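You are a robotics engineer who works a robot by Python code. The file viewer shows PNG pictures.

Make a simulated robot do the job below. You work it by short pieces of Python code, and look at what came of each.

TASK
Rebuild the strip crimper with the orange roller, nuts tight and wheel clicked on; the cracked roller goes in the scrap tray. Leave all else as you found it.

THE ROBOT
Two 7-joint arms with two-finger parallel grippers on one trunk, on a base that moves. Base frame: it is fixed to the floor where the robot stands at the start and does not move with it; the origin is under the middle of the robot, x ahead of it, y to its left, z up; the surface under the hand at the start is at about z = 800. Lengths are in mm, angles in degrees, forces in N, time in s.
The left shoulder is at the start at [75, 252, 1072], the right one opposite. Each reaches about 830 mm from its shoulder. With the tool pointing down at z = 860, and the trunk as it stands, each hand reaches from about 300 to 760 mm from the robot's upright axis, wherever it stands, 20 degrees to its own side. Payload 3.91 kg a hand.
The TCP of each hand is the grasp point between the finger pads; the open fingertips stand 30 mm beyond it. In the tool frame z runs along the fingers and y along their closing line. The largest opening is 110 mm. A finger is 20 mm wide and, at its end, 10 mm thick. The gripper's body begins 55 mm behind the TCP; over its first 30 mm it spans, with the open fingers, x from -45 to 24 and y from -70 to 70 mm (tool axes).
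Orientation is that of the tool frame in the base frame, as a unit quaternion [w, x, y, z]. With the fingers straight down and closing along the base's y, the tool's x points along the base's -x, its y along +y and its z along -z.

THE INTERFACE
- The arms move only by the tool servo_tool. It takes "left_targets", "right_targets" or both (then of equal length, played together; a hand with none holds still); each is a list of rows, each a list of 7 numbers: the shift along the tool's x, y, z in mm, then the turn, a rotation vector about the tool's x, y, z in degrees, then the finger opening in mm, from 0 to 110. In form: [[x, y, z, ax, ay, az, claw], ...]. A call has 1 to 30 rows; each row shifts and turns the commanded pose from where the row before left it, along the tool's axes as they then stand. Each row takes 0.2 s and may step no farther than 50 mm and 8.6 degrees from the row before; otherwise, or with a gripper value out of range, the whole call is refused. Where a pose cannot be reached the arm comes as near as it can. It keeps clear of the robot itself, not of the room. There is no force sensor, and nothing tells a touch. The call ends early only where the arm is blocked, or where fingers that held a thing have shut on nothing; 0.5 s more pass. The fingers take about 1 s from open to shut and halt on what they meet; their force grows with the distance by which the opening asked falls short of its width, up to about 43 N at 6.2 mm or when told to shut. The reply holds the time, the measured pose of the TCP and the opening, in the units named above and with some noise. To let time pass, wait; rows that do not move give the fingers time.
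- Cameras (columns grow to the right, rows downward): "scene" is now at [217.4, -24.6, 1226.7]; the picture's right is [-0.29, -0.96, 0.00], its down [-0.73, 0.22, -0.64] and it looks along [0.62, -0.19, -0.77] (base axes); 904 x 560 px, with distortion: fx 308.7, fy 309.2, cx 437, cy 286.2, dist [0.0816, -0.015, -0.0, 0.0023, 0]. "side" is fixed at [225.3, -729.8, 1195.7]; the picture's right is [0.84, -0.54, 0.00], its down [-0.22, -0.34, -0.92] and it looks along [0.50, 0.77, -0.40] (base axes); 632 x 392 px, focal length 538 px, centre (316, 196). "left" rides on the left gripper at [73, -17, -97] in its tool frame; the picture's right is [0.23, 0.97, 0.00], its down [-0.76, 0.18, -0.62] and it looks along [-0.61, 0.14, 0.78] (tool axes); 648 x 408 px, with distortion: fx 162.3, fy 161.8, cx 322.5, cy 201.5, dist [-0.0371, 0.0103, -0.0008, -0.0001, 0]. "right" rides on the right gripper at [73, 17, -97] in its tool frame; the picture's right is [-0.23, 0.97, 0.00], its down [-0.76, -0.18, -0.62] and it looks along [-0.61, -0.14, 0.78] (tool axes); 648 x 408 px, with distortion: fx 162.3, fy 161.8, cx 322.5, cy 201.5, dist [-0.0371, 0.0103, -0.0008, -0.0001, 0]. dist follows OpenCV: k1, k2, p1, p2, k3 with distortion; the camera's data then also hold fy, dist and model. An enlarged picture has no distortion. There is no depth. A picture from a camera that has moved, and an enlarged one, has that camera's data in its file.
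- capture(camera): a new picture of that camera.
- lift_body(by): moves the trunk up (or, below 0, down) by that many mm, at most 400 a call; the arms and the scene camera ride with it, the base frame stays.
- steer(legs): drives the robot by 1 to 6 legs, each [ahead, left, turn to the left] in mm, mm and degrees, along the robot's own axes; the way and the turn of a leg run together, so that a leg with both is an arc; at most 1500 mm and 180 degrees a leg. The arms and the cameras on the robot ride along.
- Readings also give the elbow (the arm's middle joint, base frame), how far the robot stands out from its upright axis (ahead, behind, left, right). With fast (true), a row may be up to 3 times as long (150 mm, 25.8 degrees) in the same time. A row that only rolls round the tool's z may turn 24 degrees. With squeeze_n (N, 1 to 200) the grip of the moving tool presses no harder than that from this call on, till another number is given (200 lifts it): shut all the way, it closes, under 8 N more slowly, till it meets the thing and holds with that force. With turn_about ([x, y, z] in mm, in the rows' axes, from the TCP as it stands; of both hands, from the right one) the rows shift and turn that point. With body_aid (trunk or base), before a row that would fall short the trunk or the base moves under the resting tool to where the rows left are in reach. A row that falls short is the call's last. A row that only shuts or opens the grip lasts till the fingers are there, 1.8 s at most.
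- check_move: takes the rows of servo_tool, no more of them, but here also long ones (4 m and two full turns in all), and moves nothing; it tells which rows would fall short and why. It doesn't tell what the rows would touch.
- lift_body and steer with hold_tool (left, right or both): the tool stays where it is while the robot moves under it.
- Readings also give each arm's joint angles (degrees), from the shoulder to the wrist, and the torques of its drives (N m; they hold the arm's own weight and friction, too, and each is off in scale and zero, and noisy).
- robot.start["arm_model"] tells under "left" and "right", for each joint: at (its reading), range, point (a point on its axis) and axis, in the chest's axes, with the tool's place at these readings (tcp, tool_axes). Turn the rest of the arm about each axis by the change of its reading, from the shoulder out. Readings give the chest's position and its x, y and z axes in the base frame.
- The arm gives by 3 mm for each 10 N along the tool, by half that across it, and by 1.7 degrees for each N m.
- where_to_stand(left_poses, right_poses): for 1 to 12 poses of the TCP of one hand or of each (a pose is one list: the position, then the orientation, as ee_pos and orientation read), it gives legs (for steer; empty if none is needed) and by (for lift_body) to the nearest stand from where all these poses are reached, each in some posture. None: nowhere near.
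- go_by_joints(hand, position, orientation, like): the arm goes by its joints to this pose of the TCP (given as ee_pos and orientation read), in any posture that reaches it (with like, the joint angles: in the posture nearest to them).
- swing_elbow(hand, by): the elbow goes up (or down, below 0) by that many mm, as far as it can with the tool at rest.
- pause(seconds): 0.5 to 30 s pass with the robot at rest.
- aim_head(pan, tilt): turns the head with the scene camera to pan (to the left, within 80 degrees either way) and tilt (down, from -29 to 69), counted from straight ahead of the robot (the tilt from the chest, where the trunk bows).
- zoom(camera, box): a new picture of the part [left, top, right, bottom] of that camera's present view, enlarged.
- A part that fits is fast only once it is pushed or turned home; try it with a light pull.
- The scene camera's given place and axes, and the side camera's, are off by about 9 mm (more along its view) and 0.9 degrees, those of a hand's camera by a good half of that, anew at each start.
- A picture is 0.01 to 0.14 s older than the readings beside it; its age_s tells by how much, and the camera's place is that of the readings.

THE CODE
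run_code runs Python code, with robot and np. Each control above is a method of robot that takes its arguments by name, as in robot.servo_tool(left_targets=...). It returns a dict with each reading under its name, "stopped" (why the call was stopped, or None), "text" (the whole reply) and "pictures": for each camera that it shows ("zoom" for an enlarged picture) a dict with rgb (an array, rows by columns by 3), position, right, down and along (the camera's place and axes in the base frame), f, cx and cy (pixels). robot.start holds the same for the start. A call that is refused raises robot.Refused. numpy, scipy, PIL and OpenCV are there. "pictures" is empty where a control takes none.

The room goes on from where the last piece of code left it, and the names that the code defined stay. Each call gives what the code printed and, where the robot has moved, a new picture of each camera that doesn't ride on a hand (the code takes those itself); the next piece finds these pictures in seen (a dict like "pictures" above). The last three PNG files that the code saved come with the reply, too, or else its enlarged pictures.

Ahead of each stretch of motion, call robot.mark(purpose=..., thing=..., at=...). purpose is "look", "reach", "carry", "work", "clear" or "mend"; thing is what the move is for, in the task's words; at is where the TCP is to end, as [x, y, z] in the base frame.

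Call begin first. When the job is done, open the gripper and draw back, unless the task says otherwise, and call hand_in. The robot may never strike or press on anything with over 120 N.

Request:
begin()

```text
The code runs in /workdir/runs/start0.
time_s: 0.0
left_ee_pos: [426.6, 60.2, 1002.2]
left_orientation: [0.0, 0.0, 1.0, 0.0]
left_gripper_width: 109.7
left_joint angles: [117.0, 19.5, -63.3, 109.6, 94.4, -115.2, 90.0]
left_joint torques: [17.0, -1.85, 6.19, -0.06, 0.06, 0.0, 0.16]
left_elbow: [398.7, 335.8, 1060.1]
right_ee_pos: [452.5, -309.1, 1006.1]
right_orientation: [0.0, 0.0, 1.0, 0.0]
right_gripper_width: 110.0
right_joint angles: [1.6, 130.8, 35.2, 113.6, 121.5, -75.2, 42.1]
right_joint torques: [10.99, 6.21, 5.62, -4.6, -0.02, -0.01, 0.09]
right_elbow: [212.0, -493.0, 1257.6]
trunk travel left (down, up): [-336.0, 179.0]
robot x, y, heading: [0.4, -1.3, 0.1]
stands out: [505.0, 309.0, 406.0, 574.0]
chest position: [58.2, -0.0, 1082.3]
chest axes: [[0.8514, 0.0, -0.5246], [0.0, 1.0, 0.0], [0.5246, 0.0, 0.8514]]
head pan, tilt: [-16.8, 50.0]
at 0 s; pictures: scene, side
```

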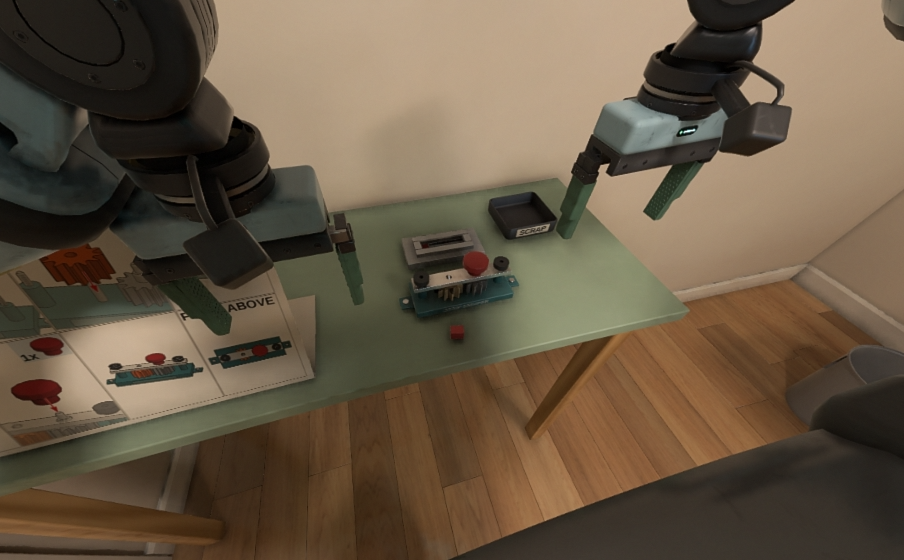

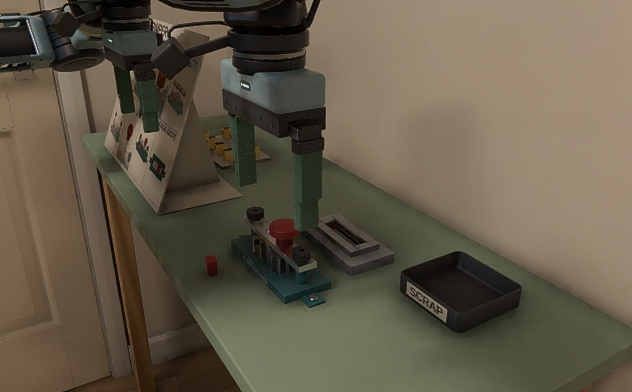

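```python
from PIL import Image
import cv2
def save(p,name,s=1):
    im=Image.fromarray(p['rgb'])
    if s!=1: im=im.resize((int(im.width*s),int(im.height*s)),Image.LANCZOS)
    im.save(name)
def zm(cam,box,name):
    r=robot.zoom(camera=cam,box=box); p=r['pictures']['zoom']; save(p,name); return p
a=zm('scene',[385,210,535,350],'a.png')
b=zm('side',[190,180,410,320],'b.png')
c=zm('scene',[0,220,330,460],'c.png')
print(a['rgb'].shape, {k:v for k,v in a.items() if k!='rgb'})
print(robot.start['arm_model'])
print(robot.start.keys())
```

```text
(564, 904, 3) {'position': array([ 217.4,  -24.6, 1226.7]), 'right': array([-0.2885, -0.9575,  0.    ]), 'down': array([-0.7337,  0.2211, -0.6425]), 'along': array([ 0.6152, -0.1854, -0.7663]), 'f': 1252.2, 'cx': 360.4, 'cy': 306.8, 'age_s': 0.093}
{'left': {'at': [116.98, 19.5, -63.26, 109.57, 94.44, -115.17, 90.04], 'range': [[-66.0, 170.0], [-23.0, 147.0], [-147.0, 147.0], [2.0, 144.0], [-164.0, 164.0], [-115.0, 115.0], [-172.0, 172.0]], 'point': [[20.0, 182.0, 0.0], [20.0, 252.0, 0.0], [103.9, 285.3, 42.7], [301.4, 337.8, 158.4], [303.8, 249.8, 211.5], [257.2, 60.8, 287.1], [286.0, 60.8, 240.3]], 'axis': [[0.0, -1.0, 0.0], [-0.4537, 0.0, 0.8911], [-0.84, -0.3338, -0.4277], [0.539, -0.4241, -0.7277], [0.2234, 0.905, -0.362], [-0.8514, 0.0004, -0.5244], [-0.5244, 0.0001, 0.8514]], 'slides': [False, False, False, False, False, False, False], 'tcp': [356.8, 60.8, 125.3], 'tool_axes': [[-0.8514, -0.0003, -0.5244], [-0.0002, 1.0, -0.0003], [0.5244, -0.0001, -0.8514]]}, 'right': {'at': [1.62, 130.77, 35.18, 113.59, 121.51, -75.21, 42.06], 'range': [[-66.0, 170.0], [-23.0, 147.0], [-147.0, 147.0], [2.0, 144.0], [-164.0, 164.0], [-115.0, 115.0], [-172.0, 172.0]], 'point': [[20.0, -182.0, 0.0], [20.0, -252.0, 0.0], [18.2, -327.6, 65.2],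 [38.0, -492.8, 231.0], [120.4, -445.4, 270.2], [276.0, -310.1, 303.5], [304.9, -310.0, 256.7]], 'axis': [[0.0, -1.0, 0.0], [-0.9996, 0.0, -0.0283], [-0.0185, -0.7574, 0.6527], [-0.5934, 0.5337, 0.6025], [0.7448, 0.6478, 0.1597], [0.5702, -0.7424, 0.3518], [0.5252, 0.0002, -0.851]], 'slides': [False, False, False, False, False, False, False], 'tcp': [375.8, -310.0, 141.9], 'tool_axes': [[-0.851, -0.0001, -0.5252], [-0.0001, 1.0, 0.0001], [0.5252, 0.0002, -0.851]]}}
dict_keys(['stopped', 'text', 'time_s', 'left_ee_pos', 'left_orientation', 'left_gripper_width', 'left_joint angles', 'left_joint torques', 'left_elbow', 'right_ee_pos', 'right_orientation', 'right_gripper_width', 'right_joint angles', 'right_joint torques', 'right_elbow', 'trunk travel left (down, up)', 'robot x, y, heading', 'stands out', 'chest position', 'chest axes', 'head pan, tilt', 'pictures', 'arm_model'])
at 0 s; pictures: a.png, b.png, c.png
```

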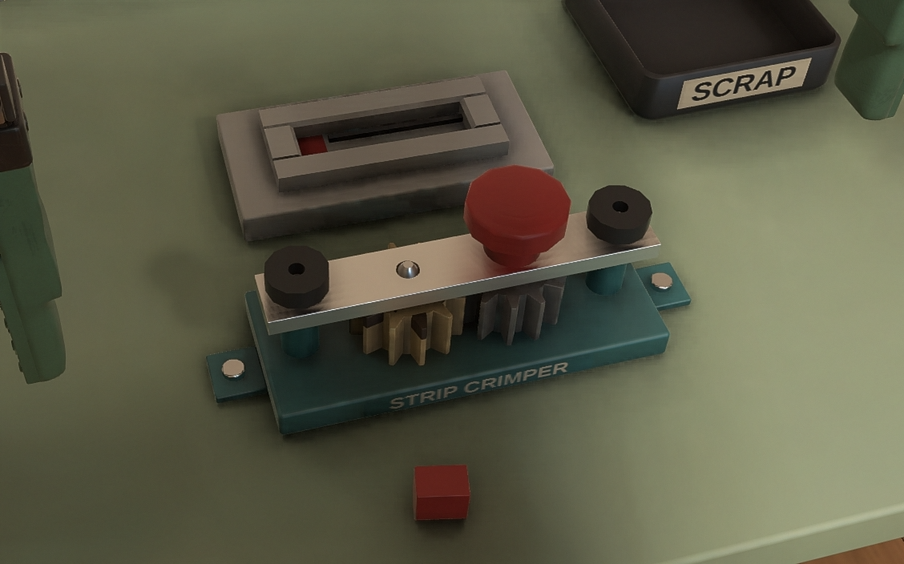

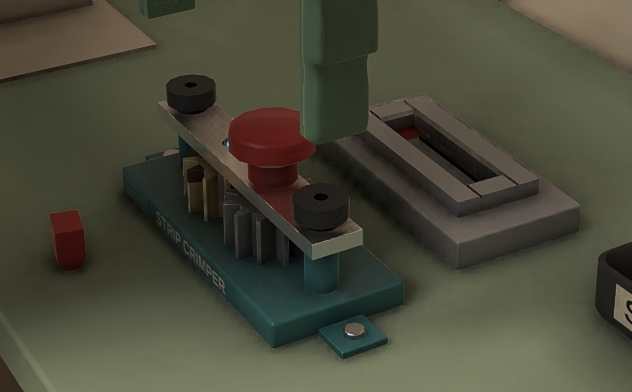

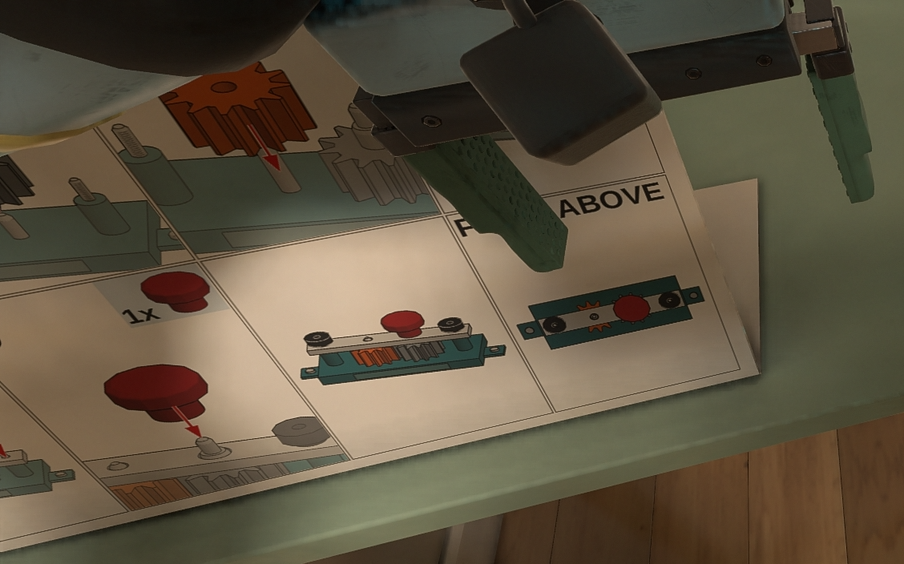

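```python
def cap(cam,name,s=1):
    r=robot.capture(camera=cam); p=r['pictures'][cam]; save(p,name,s); return p
l=cap('left','a.png',2); r=cap('right','b.png',2)
c=zm('side',[80,10,290,220],'c.png')
print({k:v for k,v in l.items() if k!='rgb'})
```

```text
{'position': array([ 354.2,   42.2, 1098.9]), 'right': array([-2.264e-01,  9.741e-01,  2.000e-04]), 'down': array([0.7613, 0.1768, 0.6238]), 'along': array([ 0.6076,  0.1414, -0.7815]), 'f': 162.3, 'cx': 322.5, 'cy': 201.5, 'fy': 161.8, 'dist': array([-0.0371,  0.0103, -0.0008, -0.0001,  0.    ]), 'model': 'radial', 'age_s': 0.076}
at 0 s; pictures: a.png, b.png, c.png
```

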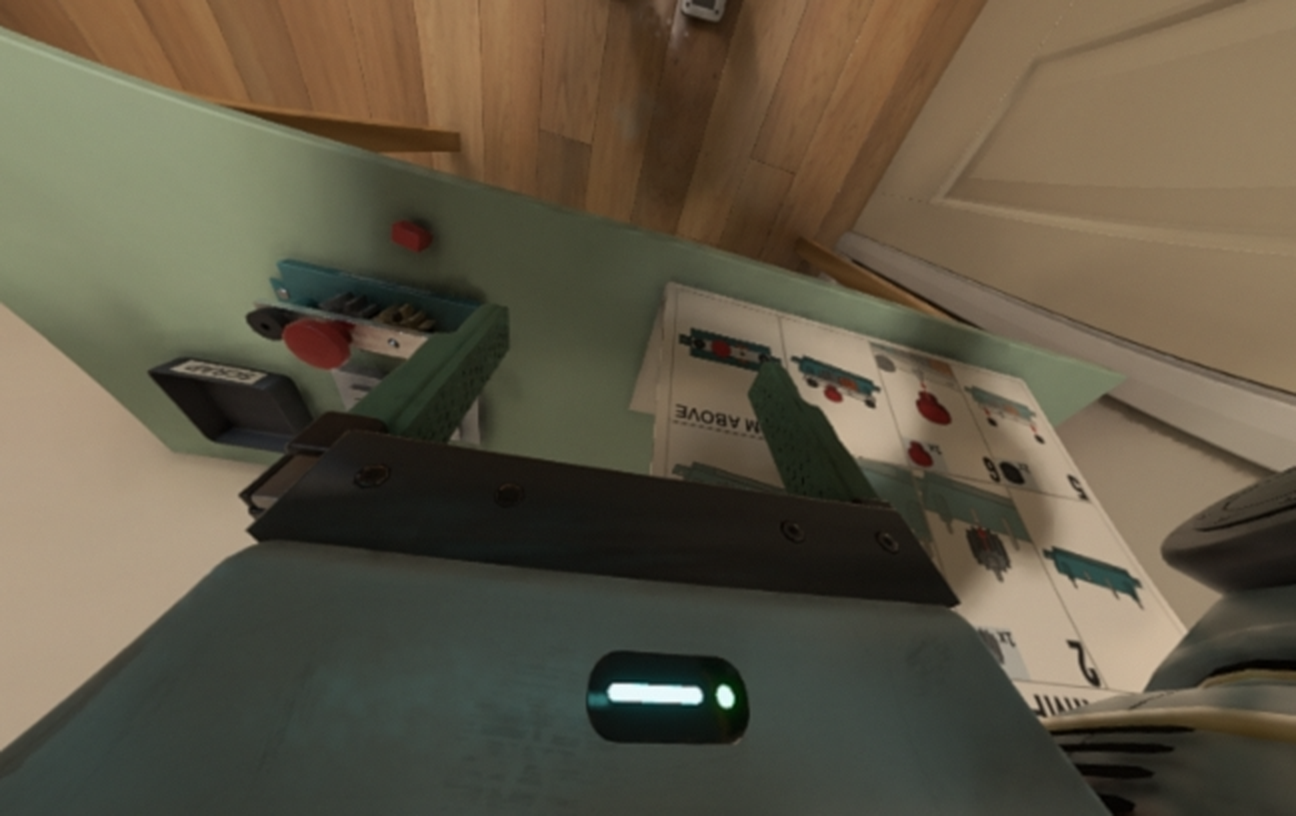

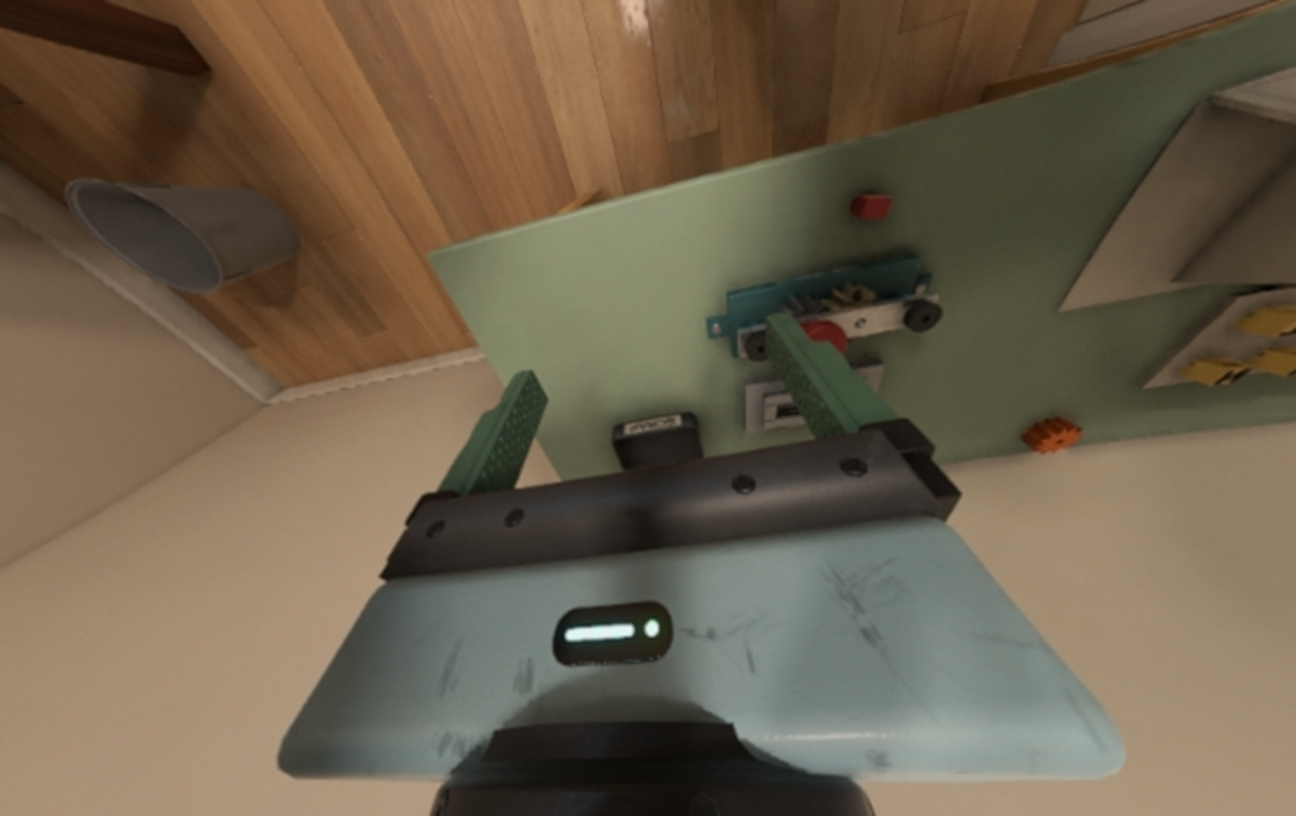

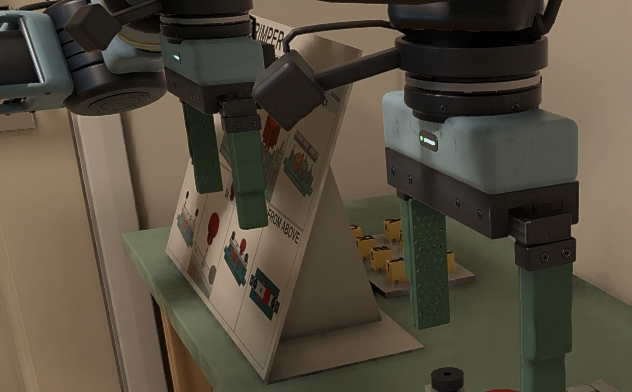

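```python
def zmr(cam,box,name):
    r=robot.zoom(camera=cam,box=box); p=r['pictures']['zoom']; Image.fromarray(p['rgb']).rotate(180).resize((p['rgb'].shape[1]*2,p['rgb'].shape[0]*2),Image.LANCZOS).save(name); return p
a=zmr('left',[430,170,610,370],'a.png')
b=zmr('left',[320,130,520,260],'b.png')
c=zm('right',[480,180,570,250],'c.png')
```

```text
at 0 s; pictures: a.png, b.png, c.png
```

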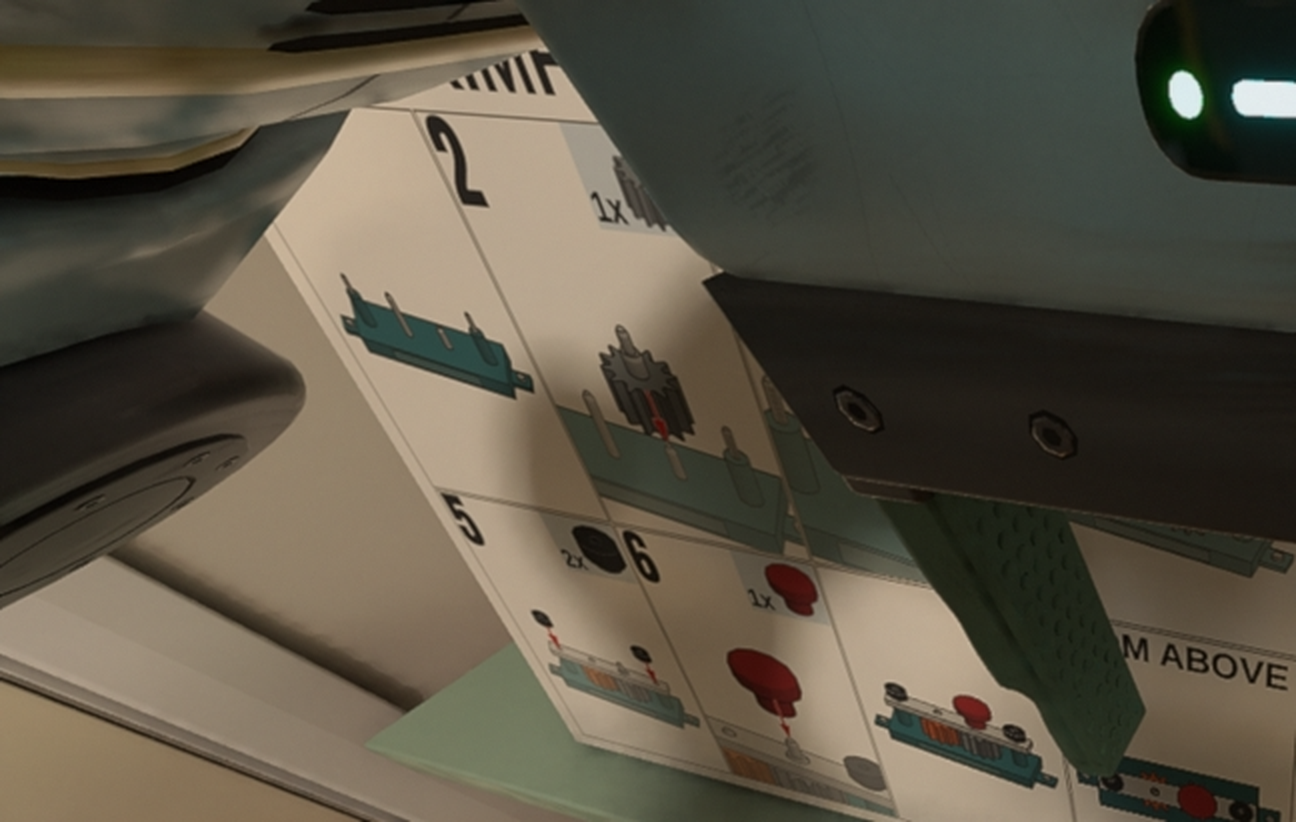

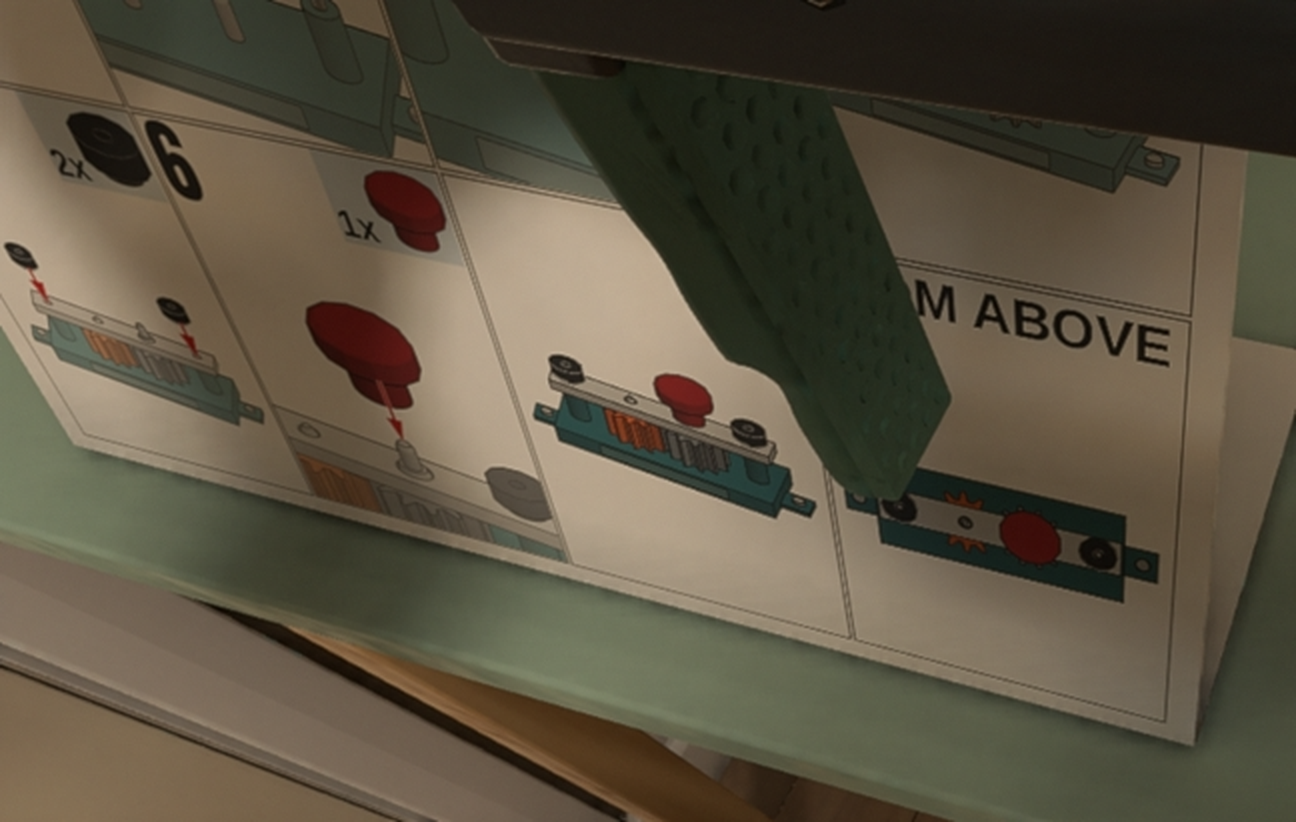

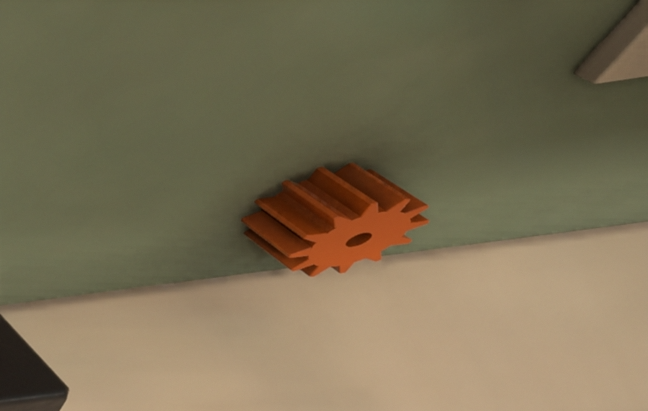

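```python
Z={}
Z['s1']=zm('scene',[395,240,525,325],'a.png')
Z['d1']=zm('side',[222,200,342,312],'b.png'); save(Z['d1'],'b.png',2)
Z['r1']=zm('right',[350,115,478,195],'c.png'); save(Z['r1'],'c.png',2)
for k,p in Z.items(): print(k,p['rgb'].shape,{k:v for k,v in p.items() if k!='rgb'})
```

```text
s1 (564, 904, 3) {'position': array([ 217.4,  -24.6, 1226.7]), 'right': array([-0.2885, -0.9575,  0.    ]), 'down': array([-0.7337,  0.2211, -0.6425]), 'along': array([ 0.6152, -0.1854, -0.7663]), 'f': 2058.1, 'cx': 300.9, 'cy': 306.4, 'age_s': 0.093}
d1 (392, 632, 3) {'position': array([ 225.3, -729.8, 1195.7]), 'right': array([ 0.8398, -0.5429,  0.    ]), 'down': array([-0.2181, -0.3373, -0.9158]), 'along': array([ 0.4972,  0.7691, -0.4017]), 'f': 1884.8, 'cx': 435.0, 'cy': -14.0, 'age_s': 0.093}
r1 (411, 648, 3) {'position': array([ 379.7, -294.3, 1101.6]), 'right': array([2.273e-01, 9.738e-01, 1.000e-04]), 'down': array([ 0.7608, -0.1778,  0.624 ]), 'along': array([ 0.6078, -0.1417, -0.7813]), 'f': 792.0, 'cx': -134.4, 'cy': 438.7, 'age_s': 0.088}
at 0 s; pictures: a.png, b.png, c.png
```

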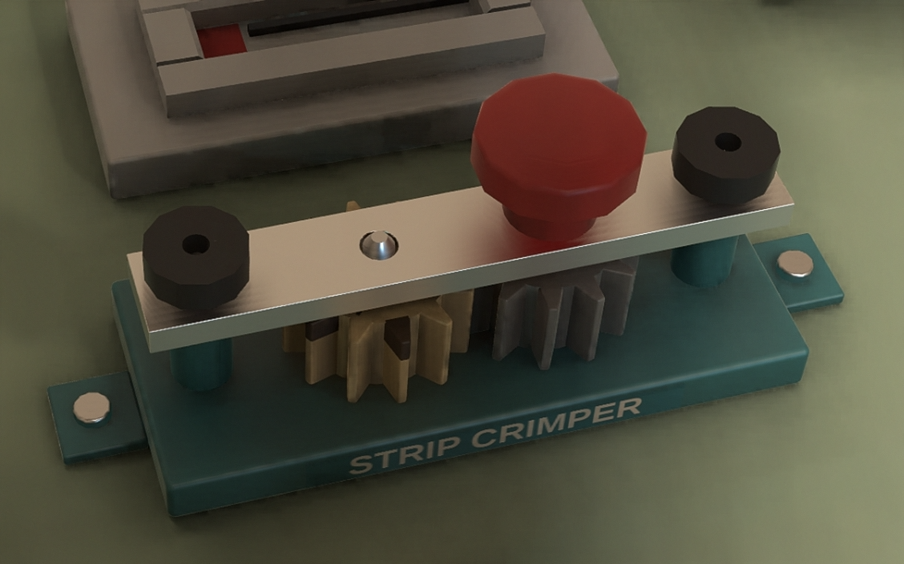

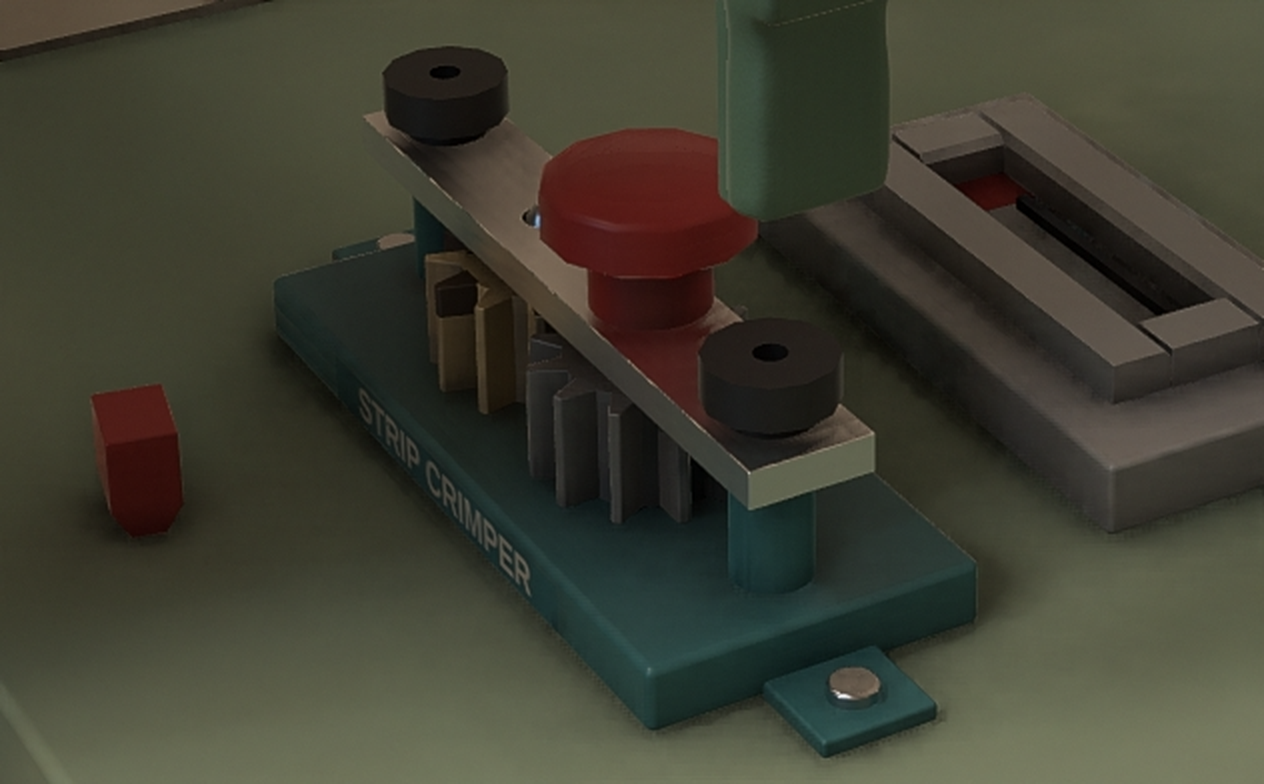

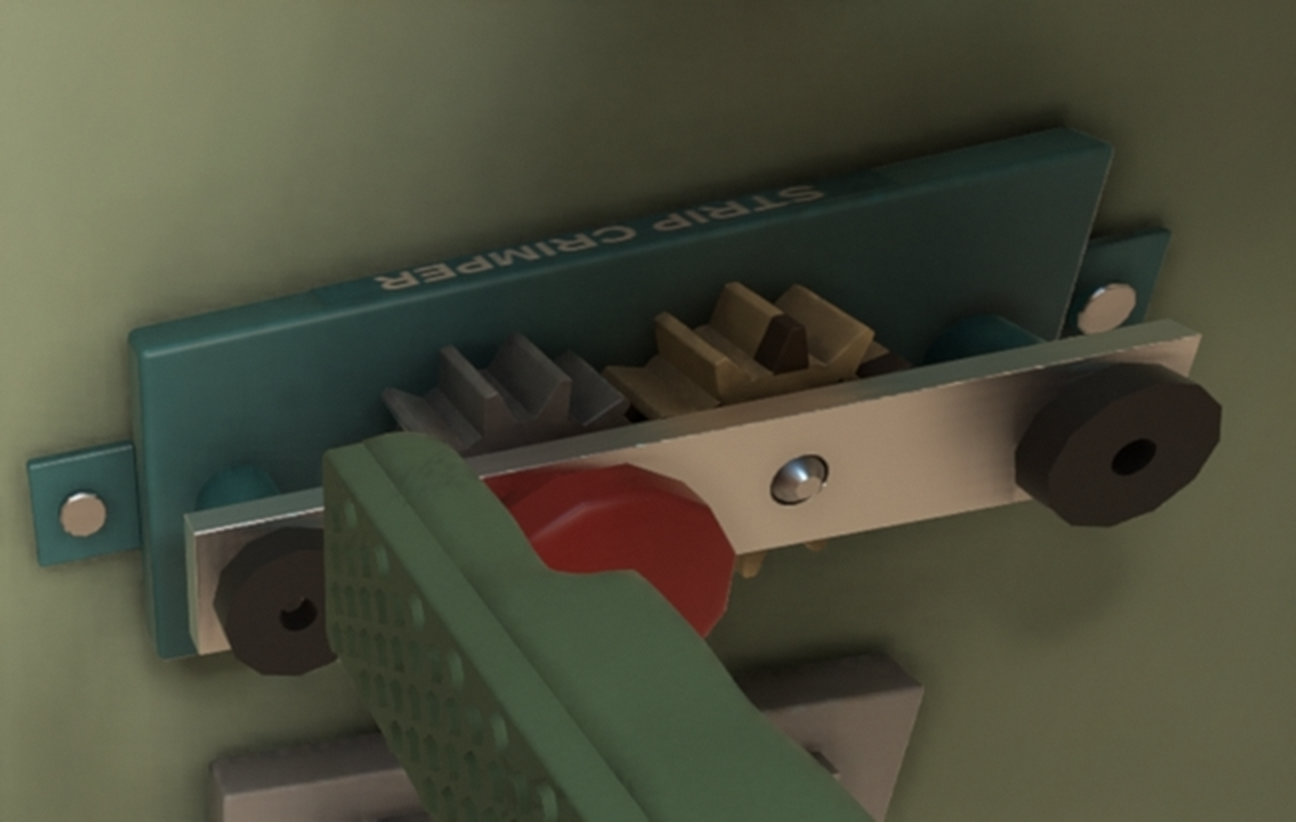

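```python
Z['l1']=zm('left',[115,115,245,195],'a.png'); save(Z['l1'],'a.png',2)
def ray(p,u,v):
    if 'dist' in p and p.get('dist') is not None:
        K=np.array([[p['f'],0,p['cx']],[0,p.get('fy',p['f']),p['cy']],[0,0,1]])
        x,y=cv2.undistortPointsIter(np.array([[[u,v]]],float),K,np.array(p['dist'],float),None,None,(3,100,1e-9))[0,0]
    else: x,y=(u-p['cx'])/p['f'],(v-p['cy'])/p['f']
    d=np.array(p['right'])*x+np.array(p['down'])*y+np.array(p['along'])
    return np.array(p['position'],float),d/np.linalg.norm(d)
def tri(rs):
    A=np.zeros((3,3));b=np.zeros(3)
    for o,d in rs:
        M=np.eye(3)-np.outer(d,d);A+=M;b+=M@o
    x=np.linalg.solve(A,b)
    return x,[round(float(np.linalg.norm(np.cross(x-o,d))),1) for o,d in rs]
def onz(p,u,v,z):
    o,d=ray(p,u,v); return o+d*(z-o[2])/d[2]
np.set_printoptions(precision=2,suppress=True,linewidth=150)
obs={
'nutL':{'s1':(196,244),'d1':(222.5,36),'r1':(566.5,228.5)},
'nutR':{'s1':(728,142),'d1':(385,176),'r1':(148.5,307)},
'pin':{'s1':(379,236),'r1':(403,243)},
'boltL':{'s1':(91,407),'r1':(554.5,154)},
'boltR':{'s1':(795,262),'d1':(426.5,342),'r1':(42,257)},
'barFL':{'s1':(147,333),'d1':(181,58.5),'r1':(600.5,168)},
'barFR':{'s1':(793,204),'d1':(375,237),'r1':(97,266.5)},
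'barBR':{'d1':(437.5,216.5),'r1':(100,326.5)},
'baseFL':{'s1':(168,488),'d1':(137.5,141.5),'r1':(556,74)},
'baseFR':{'s1':(808,349),'d1':(326,335),'r1':(70,175)},
}
for k,o in obs.items():
    print(k,*tri([ray(Z[c],*uv) for c,uv in o.items()]))
```

```text
nutL [533.41 -95.96 863.76] [1.9, 3.1, 4.4]
nutR [ 529.07 -229.4   864.73] [1.3, 1.3, 2.1]
pin [ 536.3  -141.23  848.14] [0.9, 0.9]
boltL [538.67 -65.59 803.71] [1.2, 1.2]
boltR [ 528.89 -257.11  811.55] [1.3, 1.4, 2.5]
barFL [521.69 -80.34 850.08] [1.9, 3.4, 4.6]
barFR [ 516.57 -243.3   851.27] [1.3, 1.4, 2.4]
barBR [ 540.38 -245.3   853.74] [0.9, 0.9]
baseFL [500.89 -78.27 816.34] [1.8, 3.4, 4.6]
baseFR [ 495.74 -244.17  818.53] [1.5, 1.7, 2.8]
at 0 s; pictures: a.png
```

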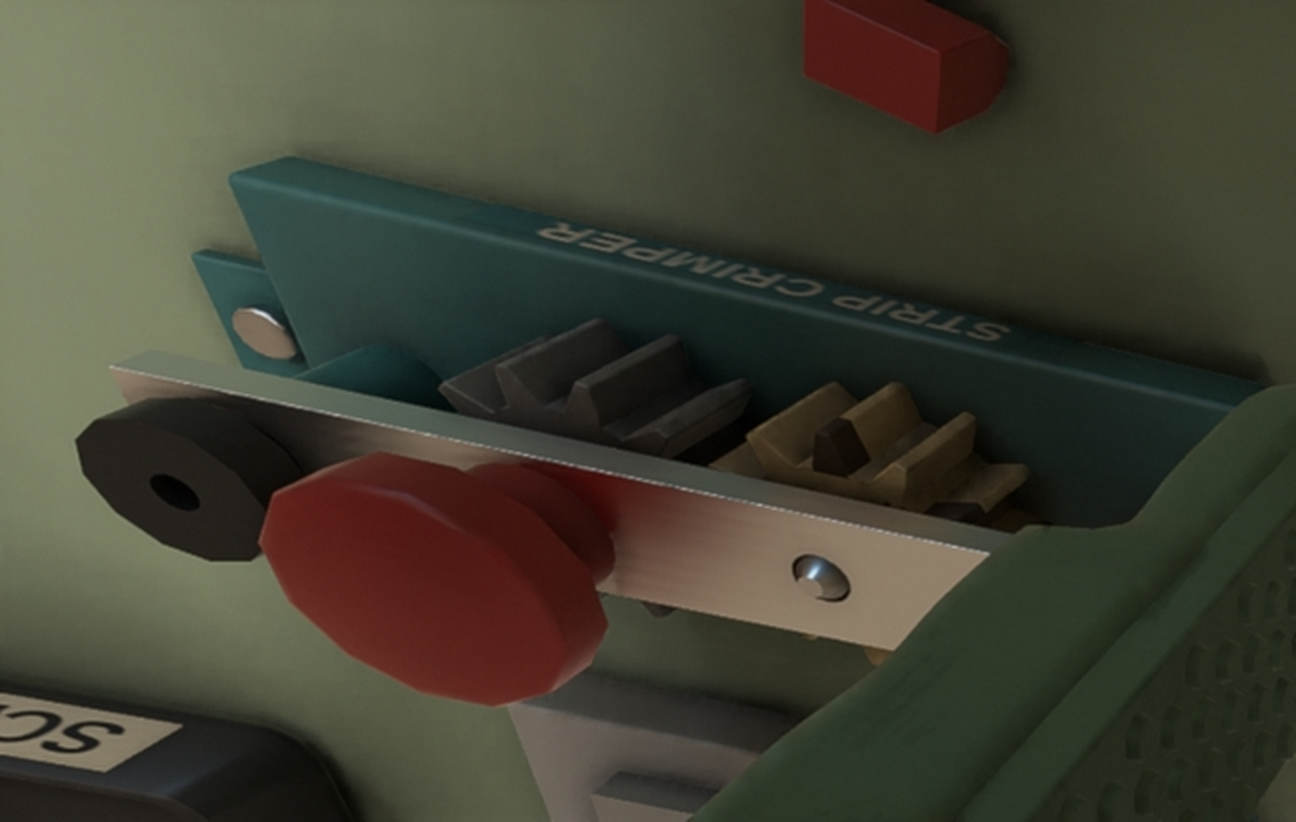

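```python
for i in range(3):
    r=robot.capture(camera='right')
    print({k:v for k,v in r.items() if k not in('pictures',)})
    print(r['pictures']['right']['position'],r['pictures']['right']['along'])
Z['rf']=zm('right',[195,140,490,300],'a.png'); save(Z['rf'],'a.png',2)
Z['df']=zm('side',[210,100,350,240],'b.png'); save(Z['df'],'b.png',2)
Z['sf']=zm('scene',[540,130,730,250],'c.png')
print(seen.keys() if 'seen' in globals() else None)
```

```text
{'stopped': None, 'text': 'taken', 'taken': ''}
[ 379.7 -294.3 1101.6] [ 0.61 -0.14 -0.78]
{'stopped': None, 'text': 'taken', 'taken': ''}
[ 379.7 -294.3 1101.6] [ 0.61 -0.14 -0.78]
{'stopped': None, 'text': 'taken', 'taken': ''}
[ 379.7 -294.3 1101.6] [ 0.61 -0.14 -0.78]
dict_keys(['scene', 'side'])
at 0 s; pictures: a.png, b.png, c.png
```

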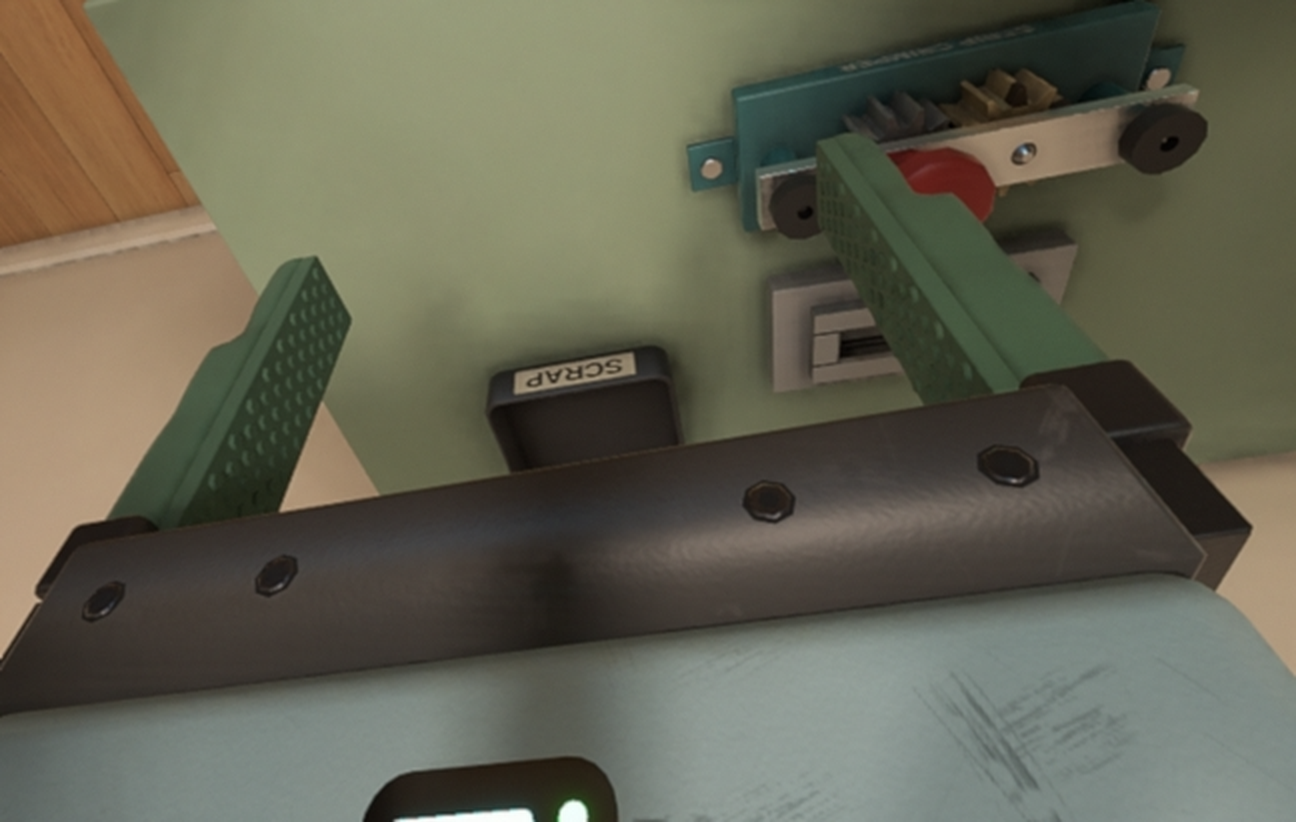

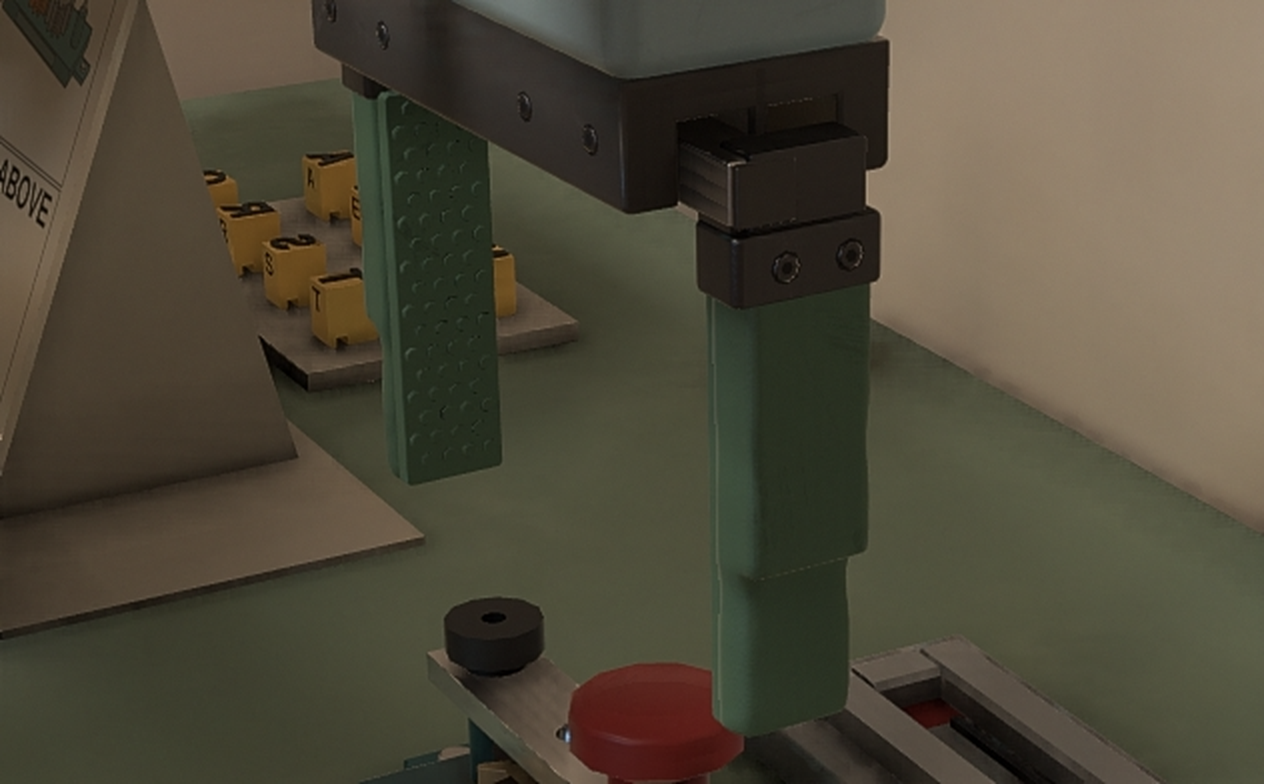

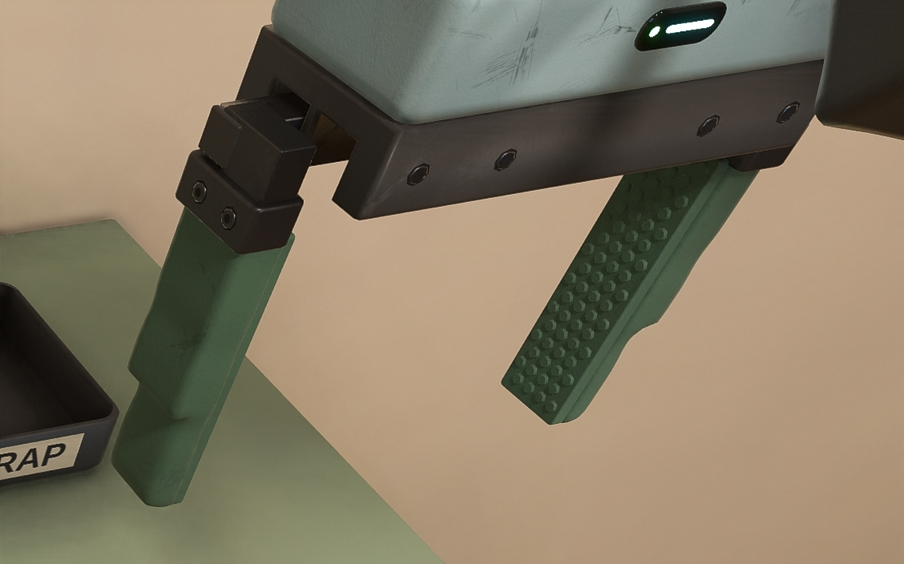

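```python
from scipy.spatial.transform import Rotation as Rot
from scipy.optimize import least_squares
def q2R(q): return Rot.from_quat([q[1],q[2],q[3],q[0]]).as_matrix()
def camR(p):
    M=np.array([p['right'],p['down'],p['along']],float).T
    U,_,Vt=np.linalg.svd(M); return U@Vt
S=robot.start
poses={0:dict(p=np.array(S['right_ee_pos'],float),R=q2R(S['right_orientation']),w=110.)}
Rm0=poses[0]['R'].T@camR(Z['r1']); tm0=np.array([73,17,-97.])
meta={'s1':('scene',0),'d1':('side',0),'r1':('right',0),'l1':('left',0),'rf':('right',0),'df':('side',0),'sf':('scene',0)}
def add(pic,s=1,**kw):
    for k,uv in kw.items(): obs.setdefault(k,{})[pic]=((uv[0]+.5)/s-.5,(uv[1]+.5)/s-.5)
add('l1',2,nutR=(174,492),pin=(815,586),boltR=(260,333),barFR=(110,367),baseFR=(230,180))
add('rf',2,T_mf=(316,256),T_mb=(351,321),T_pf=(817,144),T_pb=(821,229),T_m2=(103,600),T_m1=(276,575),T_p1=(769,500),T_p2=(1008,466))
add('df',2,T_pf=(410,485),T_pb=(501,463),T_m2=(590,138),T_m1=(524,105),T_p1=(382,35),T_p2=(331,8))
add('sf',1,T_mf=(551,425),T_mb=(501,383),T_p2=(418,174),T_p1=(506,159),T_m1=(708,126),T_m2=(789,112))
CAL={}
def toolpt(k,g,w):
    s=1 if k[2]=='p' else -1
    if k[3]=='f': return np.array([g[0],s*(w/2+g[6]),g[1]])
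    if k[3]=='b': return np.array([-g[0],s*(w/2+g[6]),g[1]])
    if k[3]=='1': return np.array([g[2],s*g[3],g[5]])
    if k[3]=='2': return np.array([g[2],s*g[4],g[5]])
g0=np.array([10,30,24,28,53,-63,0.]); gs=np.array([.7,.5,3,10,10,10,.7])
def campose(pic,C,PP):
    cam,k=meta[pic]; c=C[cam]; dR=Rot.from_rotvec(np.radians(c[3:])).as_matrix()
    if cam=='right':
        p,R=PP[k]; return p+R@(tm0+c[:3]),R@Rm0@dR
    R=camR(Z[pic]); return np.array(Z[pic]['position'])+R@c[:3],R@dR
def BA(verbose=True):
    global CAL,PTS,G,PPs
    cams=['scene','side','left','right']
    names=[k for k in obs if not k.startswith('T_') and len(obs[k])>=2]
    pk=sorted({meta[p][1] for k in obs for p in obs[k]})
    x0=np.concatenate([np.zeros(24),g0,np.zeros(6*len(pk))]+[tri([ray(Z[c],*uv) for c,uv in obs[k].items()])[0] for k in names])
    def unpack(x):
        C={c:x[6*i:6*i+6] for i,c in enumerate(cams)}; g=x[24:31]
        D={k:x[31+6*i:37+6*i] for i,k in enumerate(pk)}
        PP={k:(poses[k]['p']+D[k][:3],Rot.from_rotvec(np.radians(D[k][3:])).as_matrix()@poses[k]['R']) for k in pk}
        o=31+6*len(pk); P={k:x[o+3*i:o+3*i+3] for i,k in enumerate(names)}
        return C,g,D,PP,P
    def res(x,lab=None):
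        C,g,D,PP,P=unpack(x); r=[]
        for c in cams:
            s=(6,.6) if c in('scene','side') else (3,.35)
            r+=list(C[c][:3]/s[0])+list(C[c][3:]/s[1])
        r+=list((g-g0)/gs)
        for k in pk: r+=list(D[k][:3]/.4)+list(D[k][3:]/.1)
        cp={}
        for k,o in obs.items():
            if not(k.startswith('T_') or k in P): continue
            for pic,uv in o.items():
                kk=meta[pic][1]
                X=PP[kk][0]+PP[kk][1]@toolpt(k,g,poses[kk]['w']) if k.startswith('T_') else P[k]
                if pic not in cp: cp[pic]=campose(pic,C,PP)
                c,R=cp[pic]; q=R.T@(X-c); z=Z[pic]
                e=np.array([z['f']*q[0]/q[2]+z['cx']-uv[0],z['f']*q[1]/q[2]+z['cy']-uv[1]])
                sg=np.hypot(.7,.15*z['f']/q[2])
                r+=list(e/sg)
                if lab is not None: lab.append((k,pic,e*q[2]/z['f']))
        for a,b in LEVEL:
            if a in P and b in P: r.append((P[a][2]-P[b][2])/.2)
        return np.array(r)
    s=least_squares(res,x0,loss='soft_l1',f_scale=2)
    CAL,G,D,PPs,PTS=unpack(s.x)
    cov=np.linalg.inv(s.jac.T@s.jac); sd=np.sqrt(np.diag(cov)); o=31+6*len(pk)
    lab=[];res(s.x,lab)
    if verbose:
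        print('cost',s.cost); 
        for i,c in enumerate(cams): print(c,CAL[c],sd[6*i:6*i+6])
        print('g',G)
        for k in pk: print('pose',k,D[k])
        for i,k in enumerate(names): print(k,PTS[k],sd[o+3*i:o+3*i+3])
        print([(k,p,e) for k,p,e in lab if np.linalg.norm(e)>.6])
LEVEL=[('nutL','nutR'),('boltL','boltR'),('barFL','barFR'),('barFR','barBR'),('baseFL','baseFR')]
BA()
```

```text
cost 29.321750028829815
scene [-2.71  5.73  5.49  0.52  0.13 -0.45] [1.86 1.73 2.39 0.24 0.18 0.11]
side [ 5.12  1.09  6.39 -0.16 -0.27 -0.15] [1.61 1.38 3.47 0.15 0.17 0.2 ]
left [-0.79  0.45  2.25  0.05  0.44  0.07] [2.27 1.59 2.11 0.26 0.27 0.18]
right [ 5.39  1.87 -5.88  0.12 -0.65  0.58] [0.76 0.24 0.97 0.23 0.1  0.09]
g [  9.59  30.01  23.12  24.94  45.57 -63.04   0.55]
pose 0 [-0.06 -0.01  0.07  0.01  0.01 -0.03]
nutL [535.13 -92.73 860.89] [1.05 1.41 1.16]
nutR [ 531.67 -227.12  860.84] [0.93 0.72 1.15]
pin [ 534.23 -137.94  850.51] [1.01 1.13 1.2 ]
boltL [535.59 -63.81 808.14] [1.22 1.6  1.45]
boltR [ 530.91 -255.76  808.09] [1.05 0.67 1.44]
barFL [523.08 -77.3  847.48] [1.05 1.5  1.21]
barFR [ 518.84 -241.37  847.48] [0.91 0.67 1.2 ]
barBR [ 544.42 -241.81  847.5 ] [1.06 0.72 1.22]
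baseFL [501.87 -75.65 814.21] [1.07 1.51 1.38]
baseFR [ 498.04 -242.2   814.31] [0.93 0.68 1.37]
[('baseFR', 'r1', array([0.36, 0.96])), ('T_pb', 'rf', array([-0.38, -1.07]))]
at 0 s; pictures: none, as the robot has not moved
```

```python
def cpic(name):
    cam,k=meta[name]
    PP=dict(PPs); 
    if k not in PP: PP[k]=(poses[k]['p'],poses[k]['R'])
    c,R=campose(name,CAL,PP); z=dict(Z[name]); z.update(position=c,right=R[:,0],down=R[:,1],along=R[:,2]); return z
def proj(z,X):
    X=np.atleast_2d(X); q=(X-z['position'])@np.array([z['right'],z['down'],z['along']]).T
    return np.c_[z['f']*q[:,0]/q[:,2]+z['cx'],z['f']*q[:,1]/q[:,2]+z['cy']]
KP=0
def shot(name,cam,box,file=None,s=2):
    Z[name]=robot.zoom(camera=cam,box=[int(round(b)) for b in box])['pictures']['zoom']; meta[name]=(cam,KP)
    if file: save(Z[name],file,s)
    return Z[name]
shot('s2','scene',[230,160,710,420],'a.png',1.5)
shot('r2','right',[485,190,565,240],'b.png',2)
shot('d2','side',[80,0,632,392],'c.png',2)
```

```text
at 0 s; pictures: a.png, b.png, c.png
```

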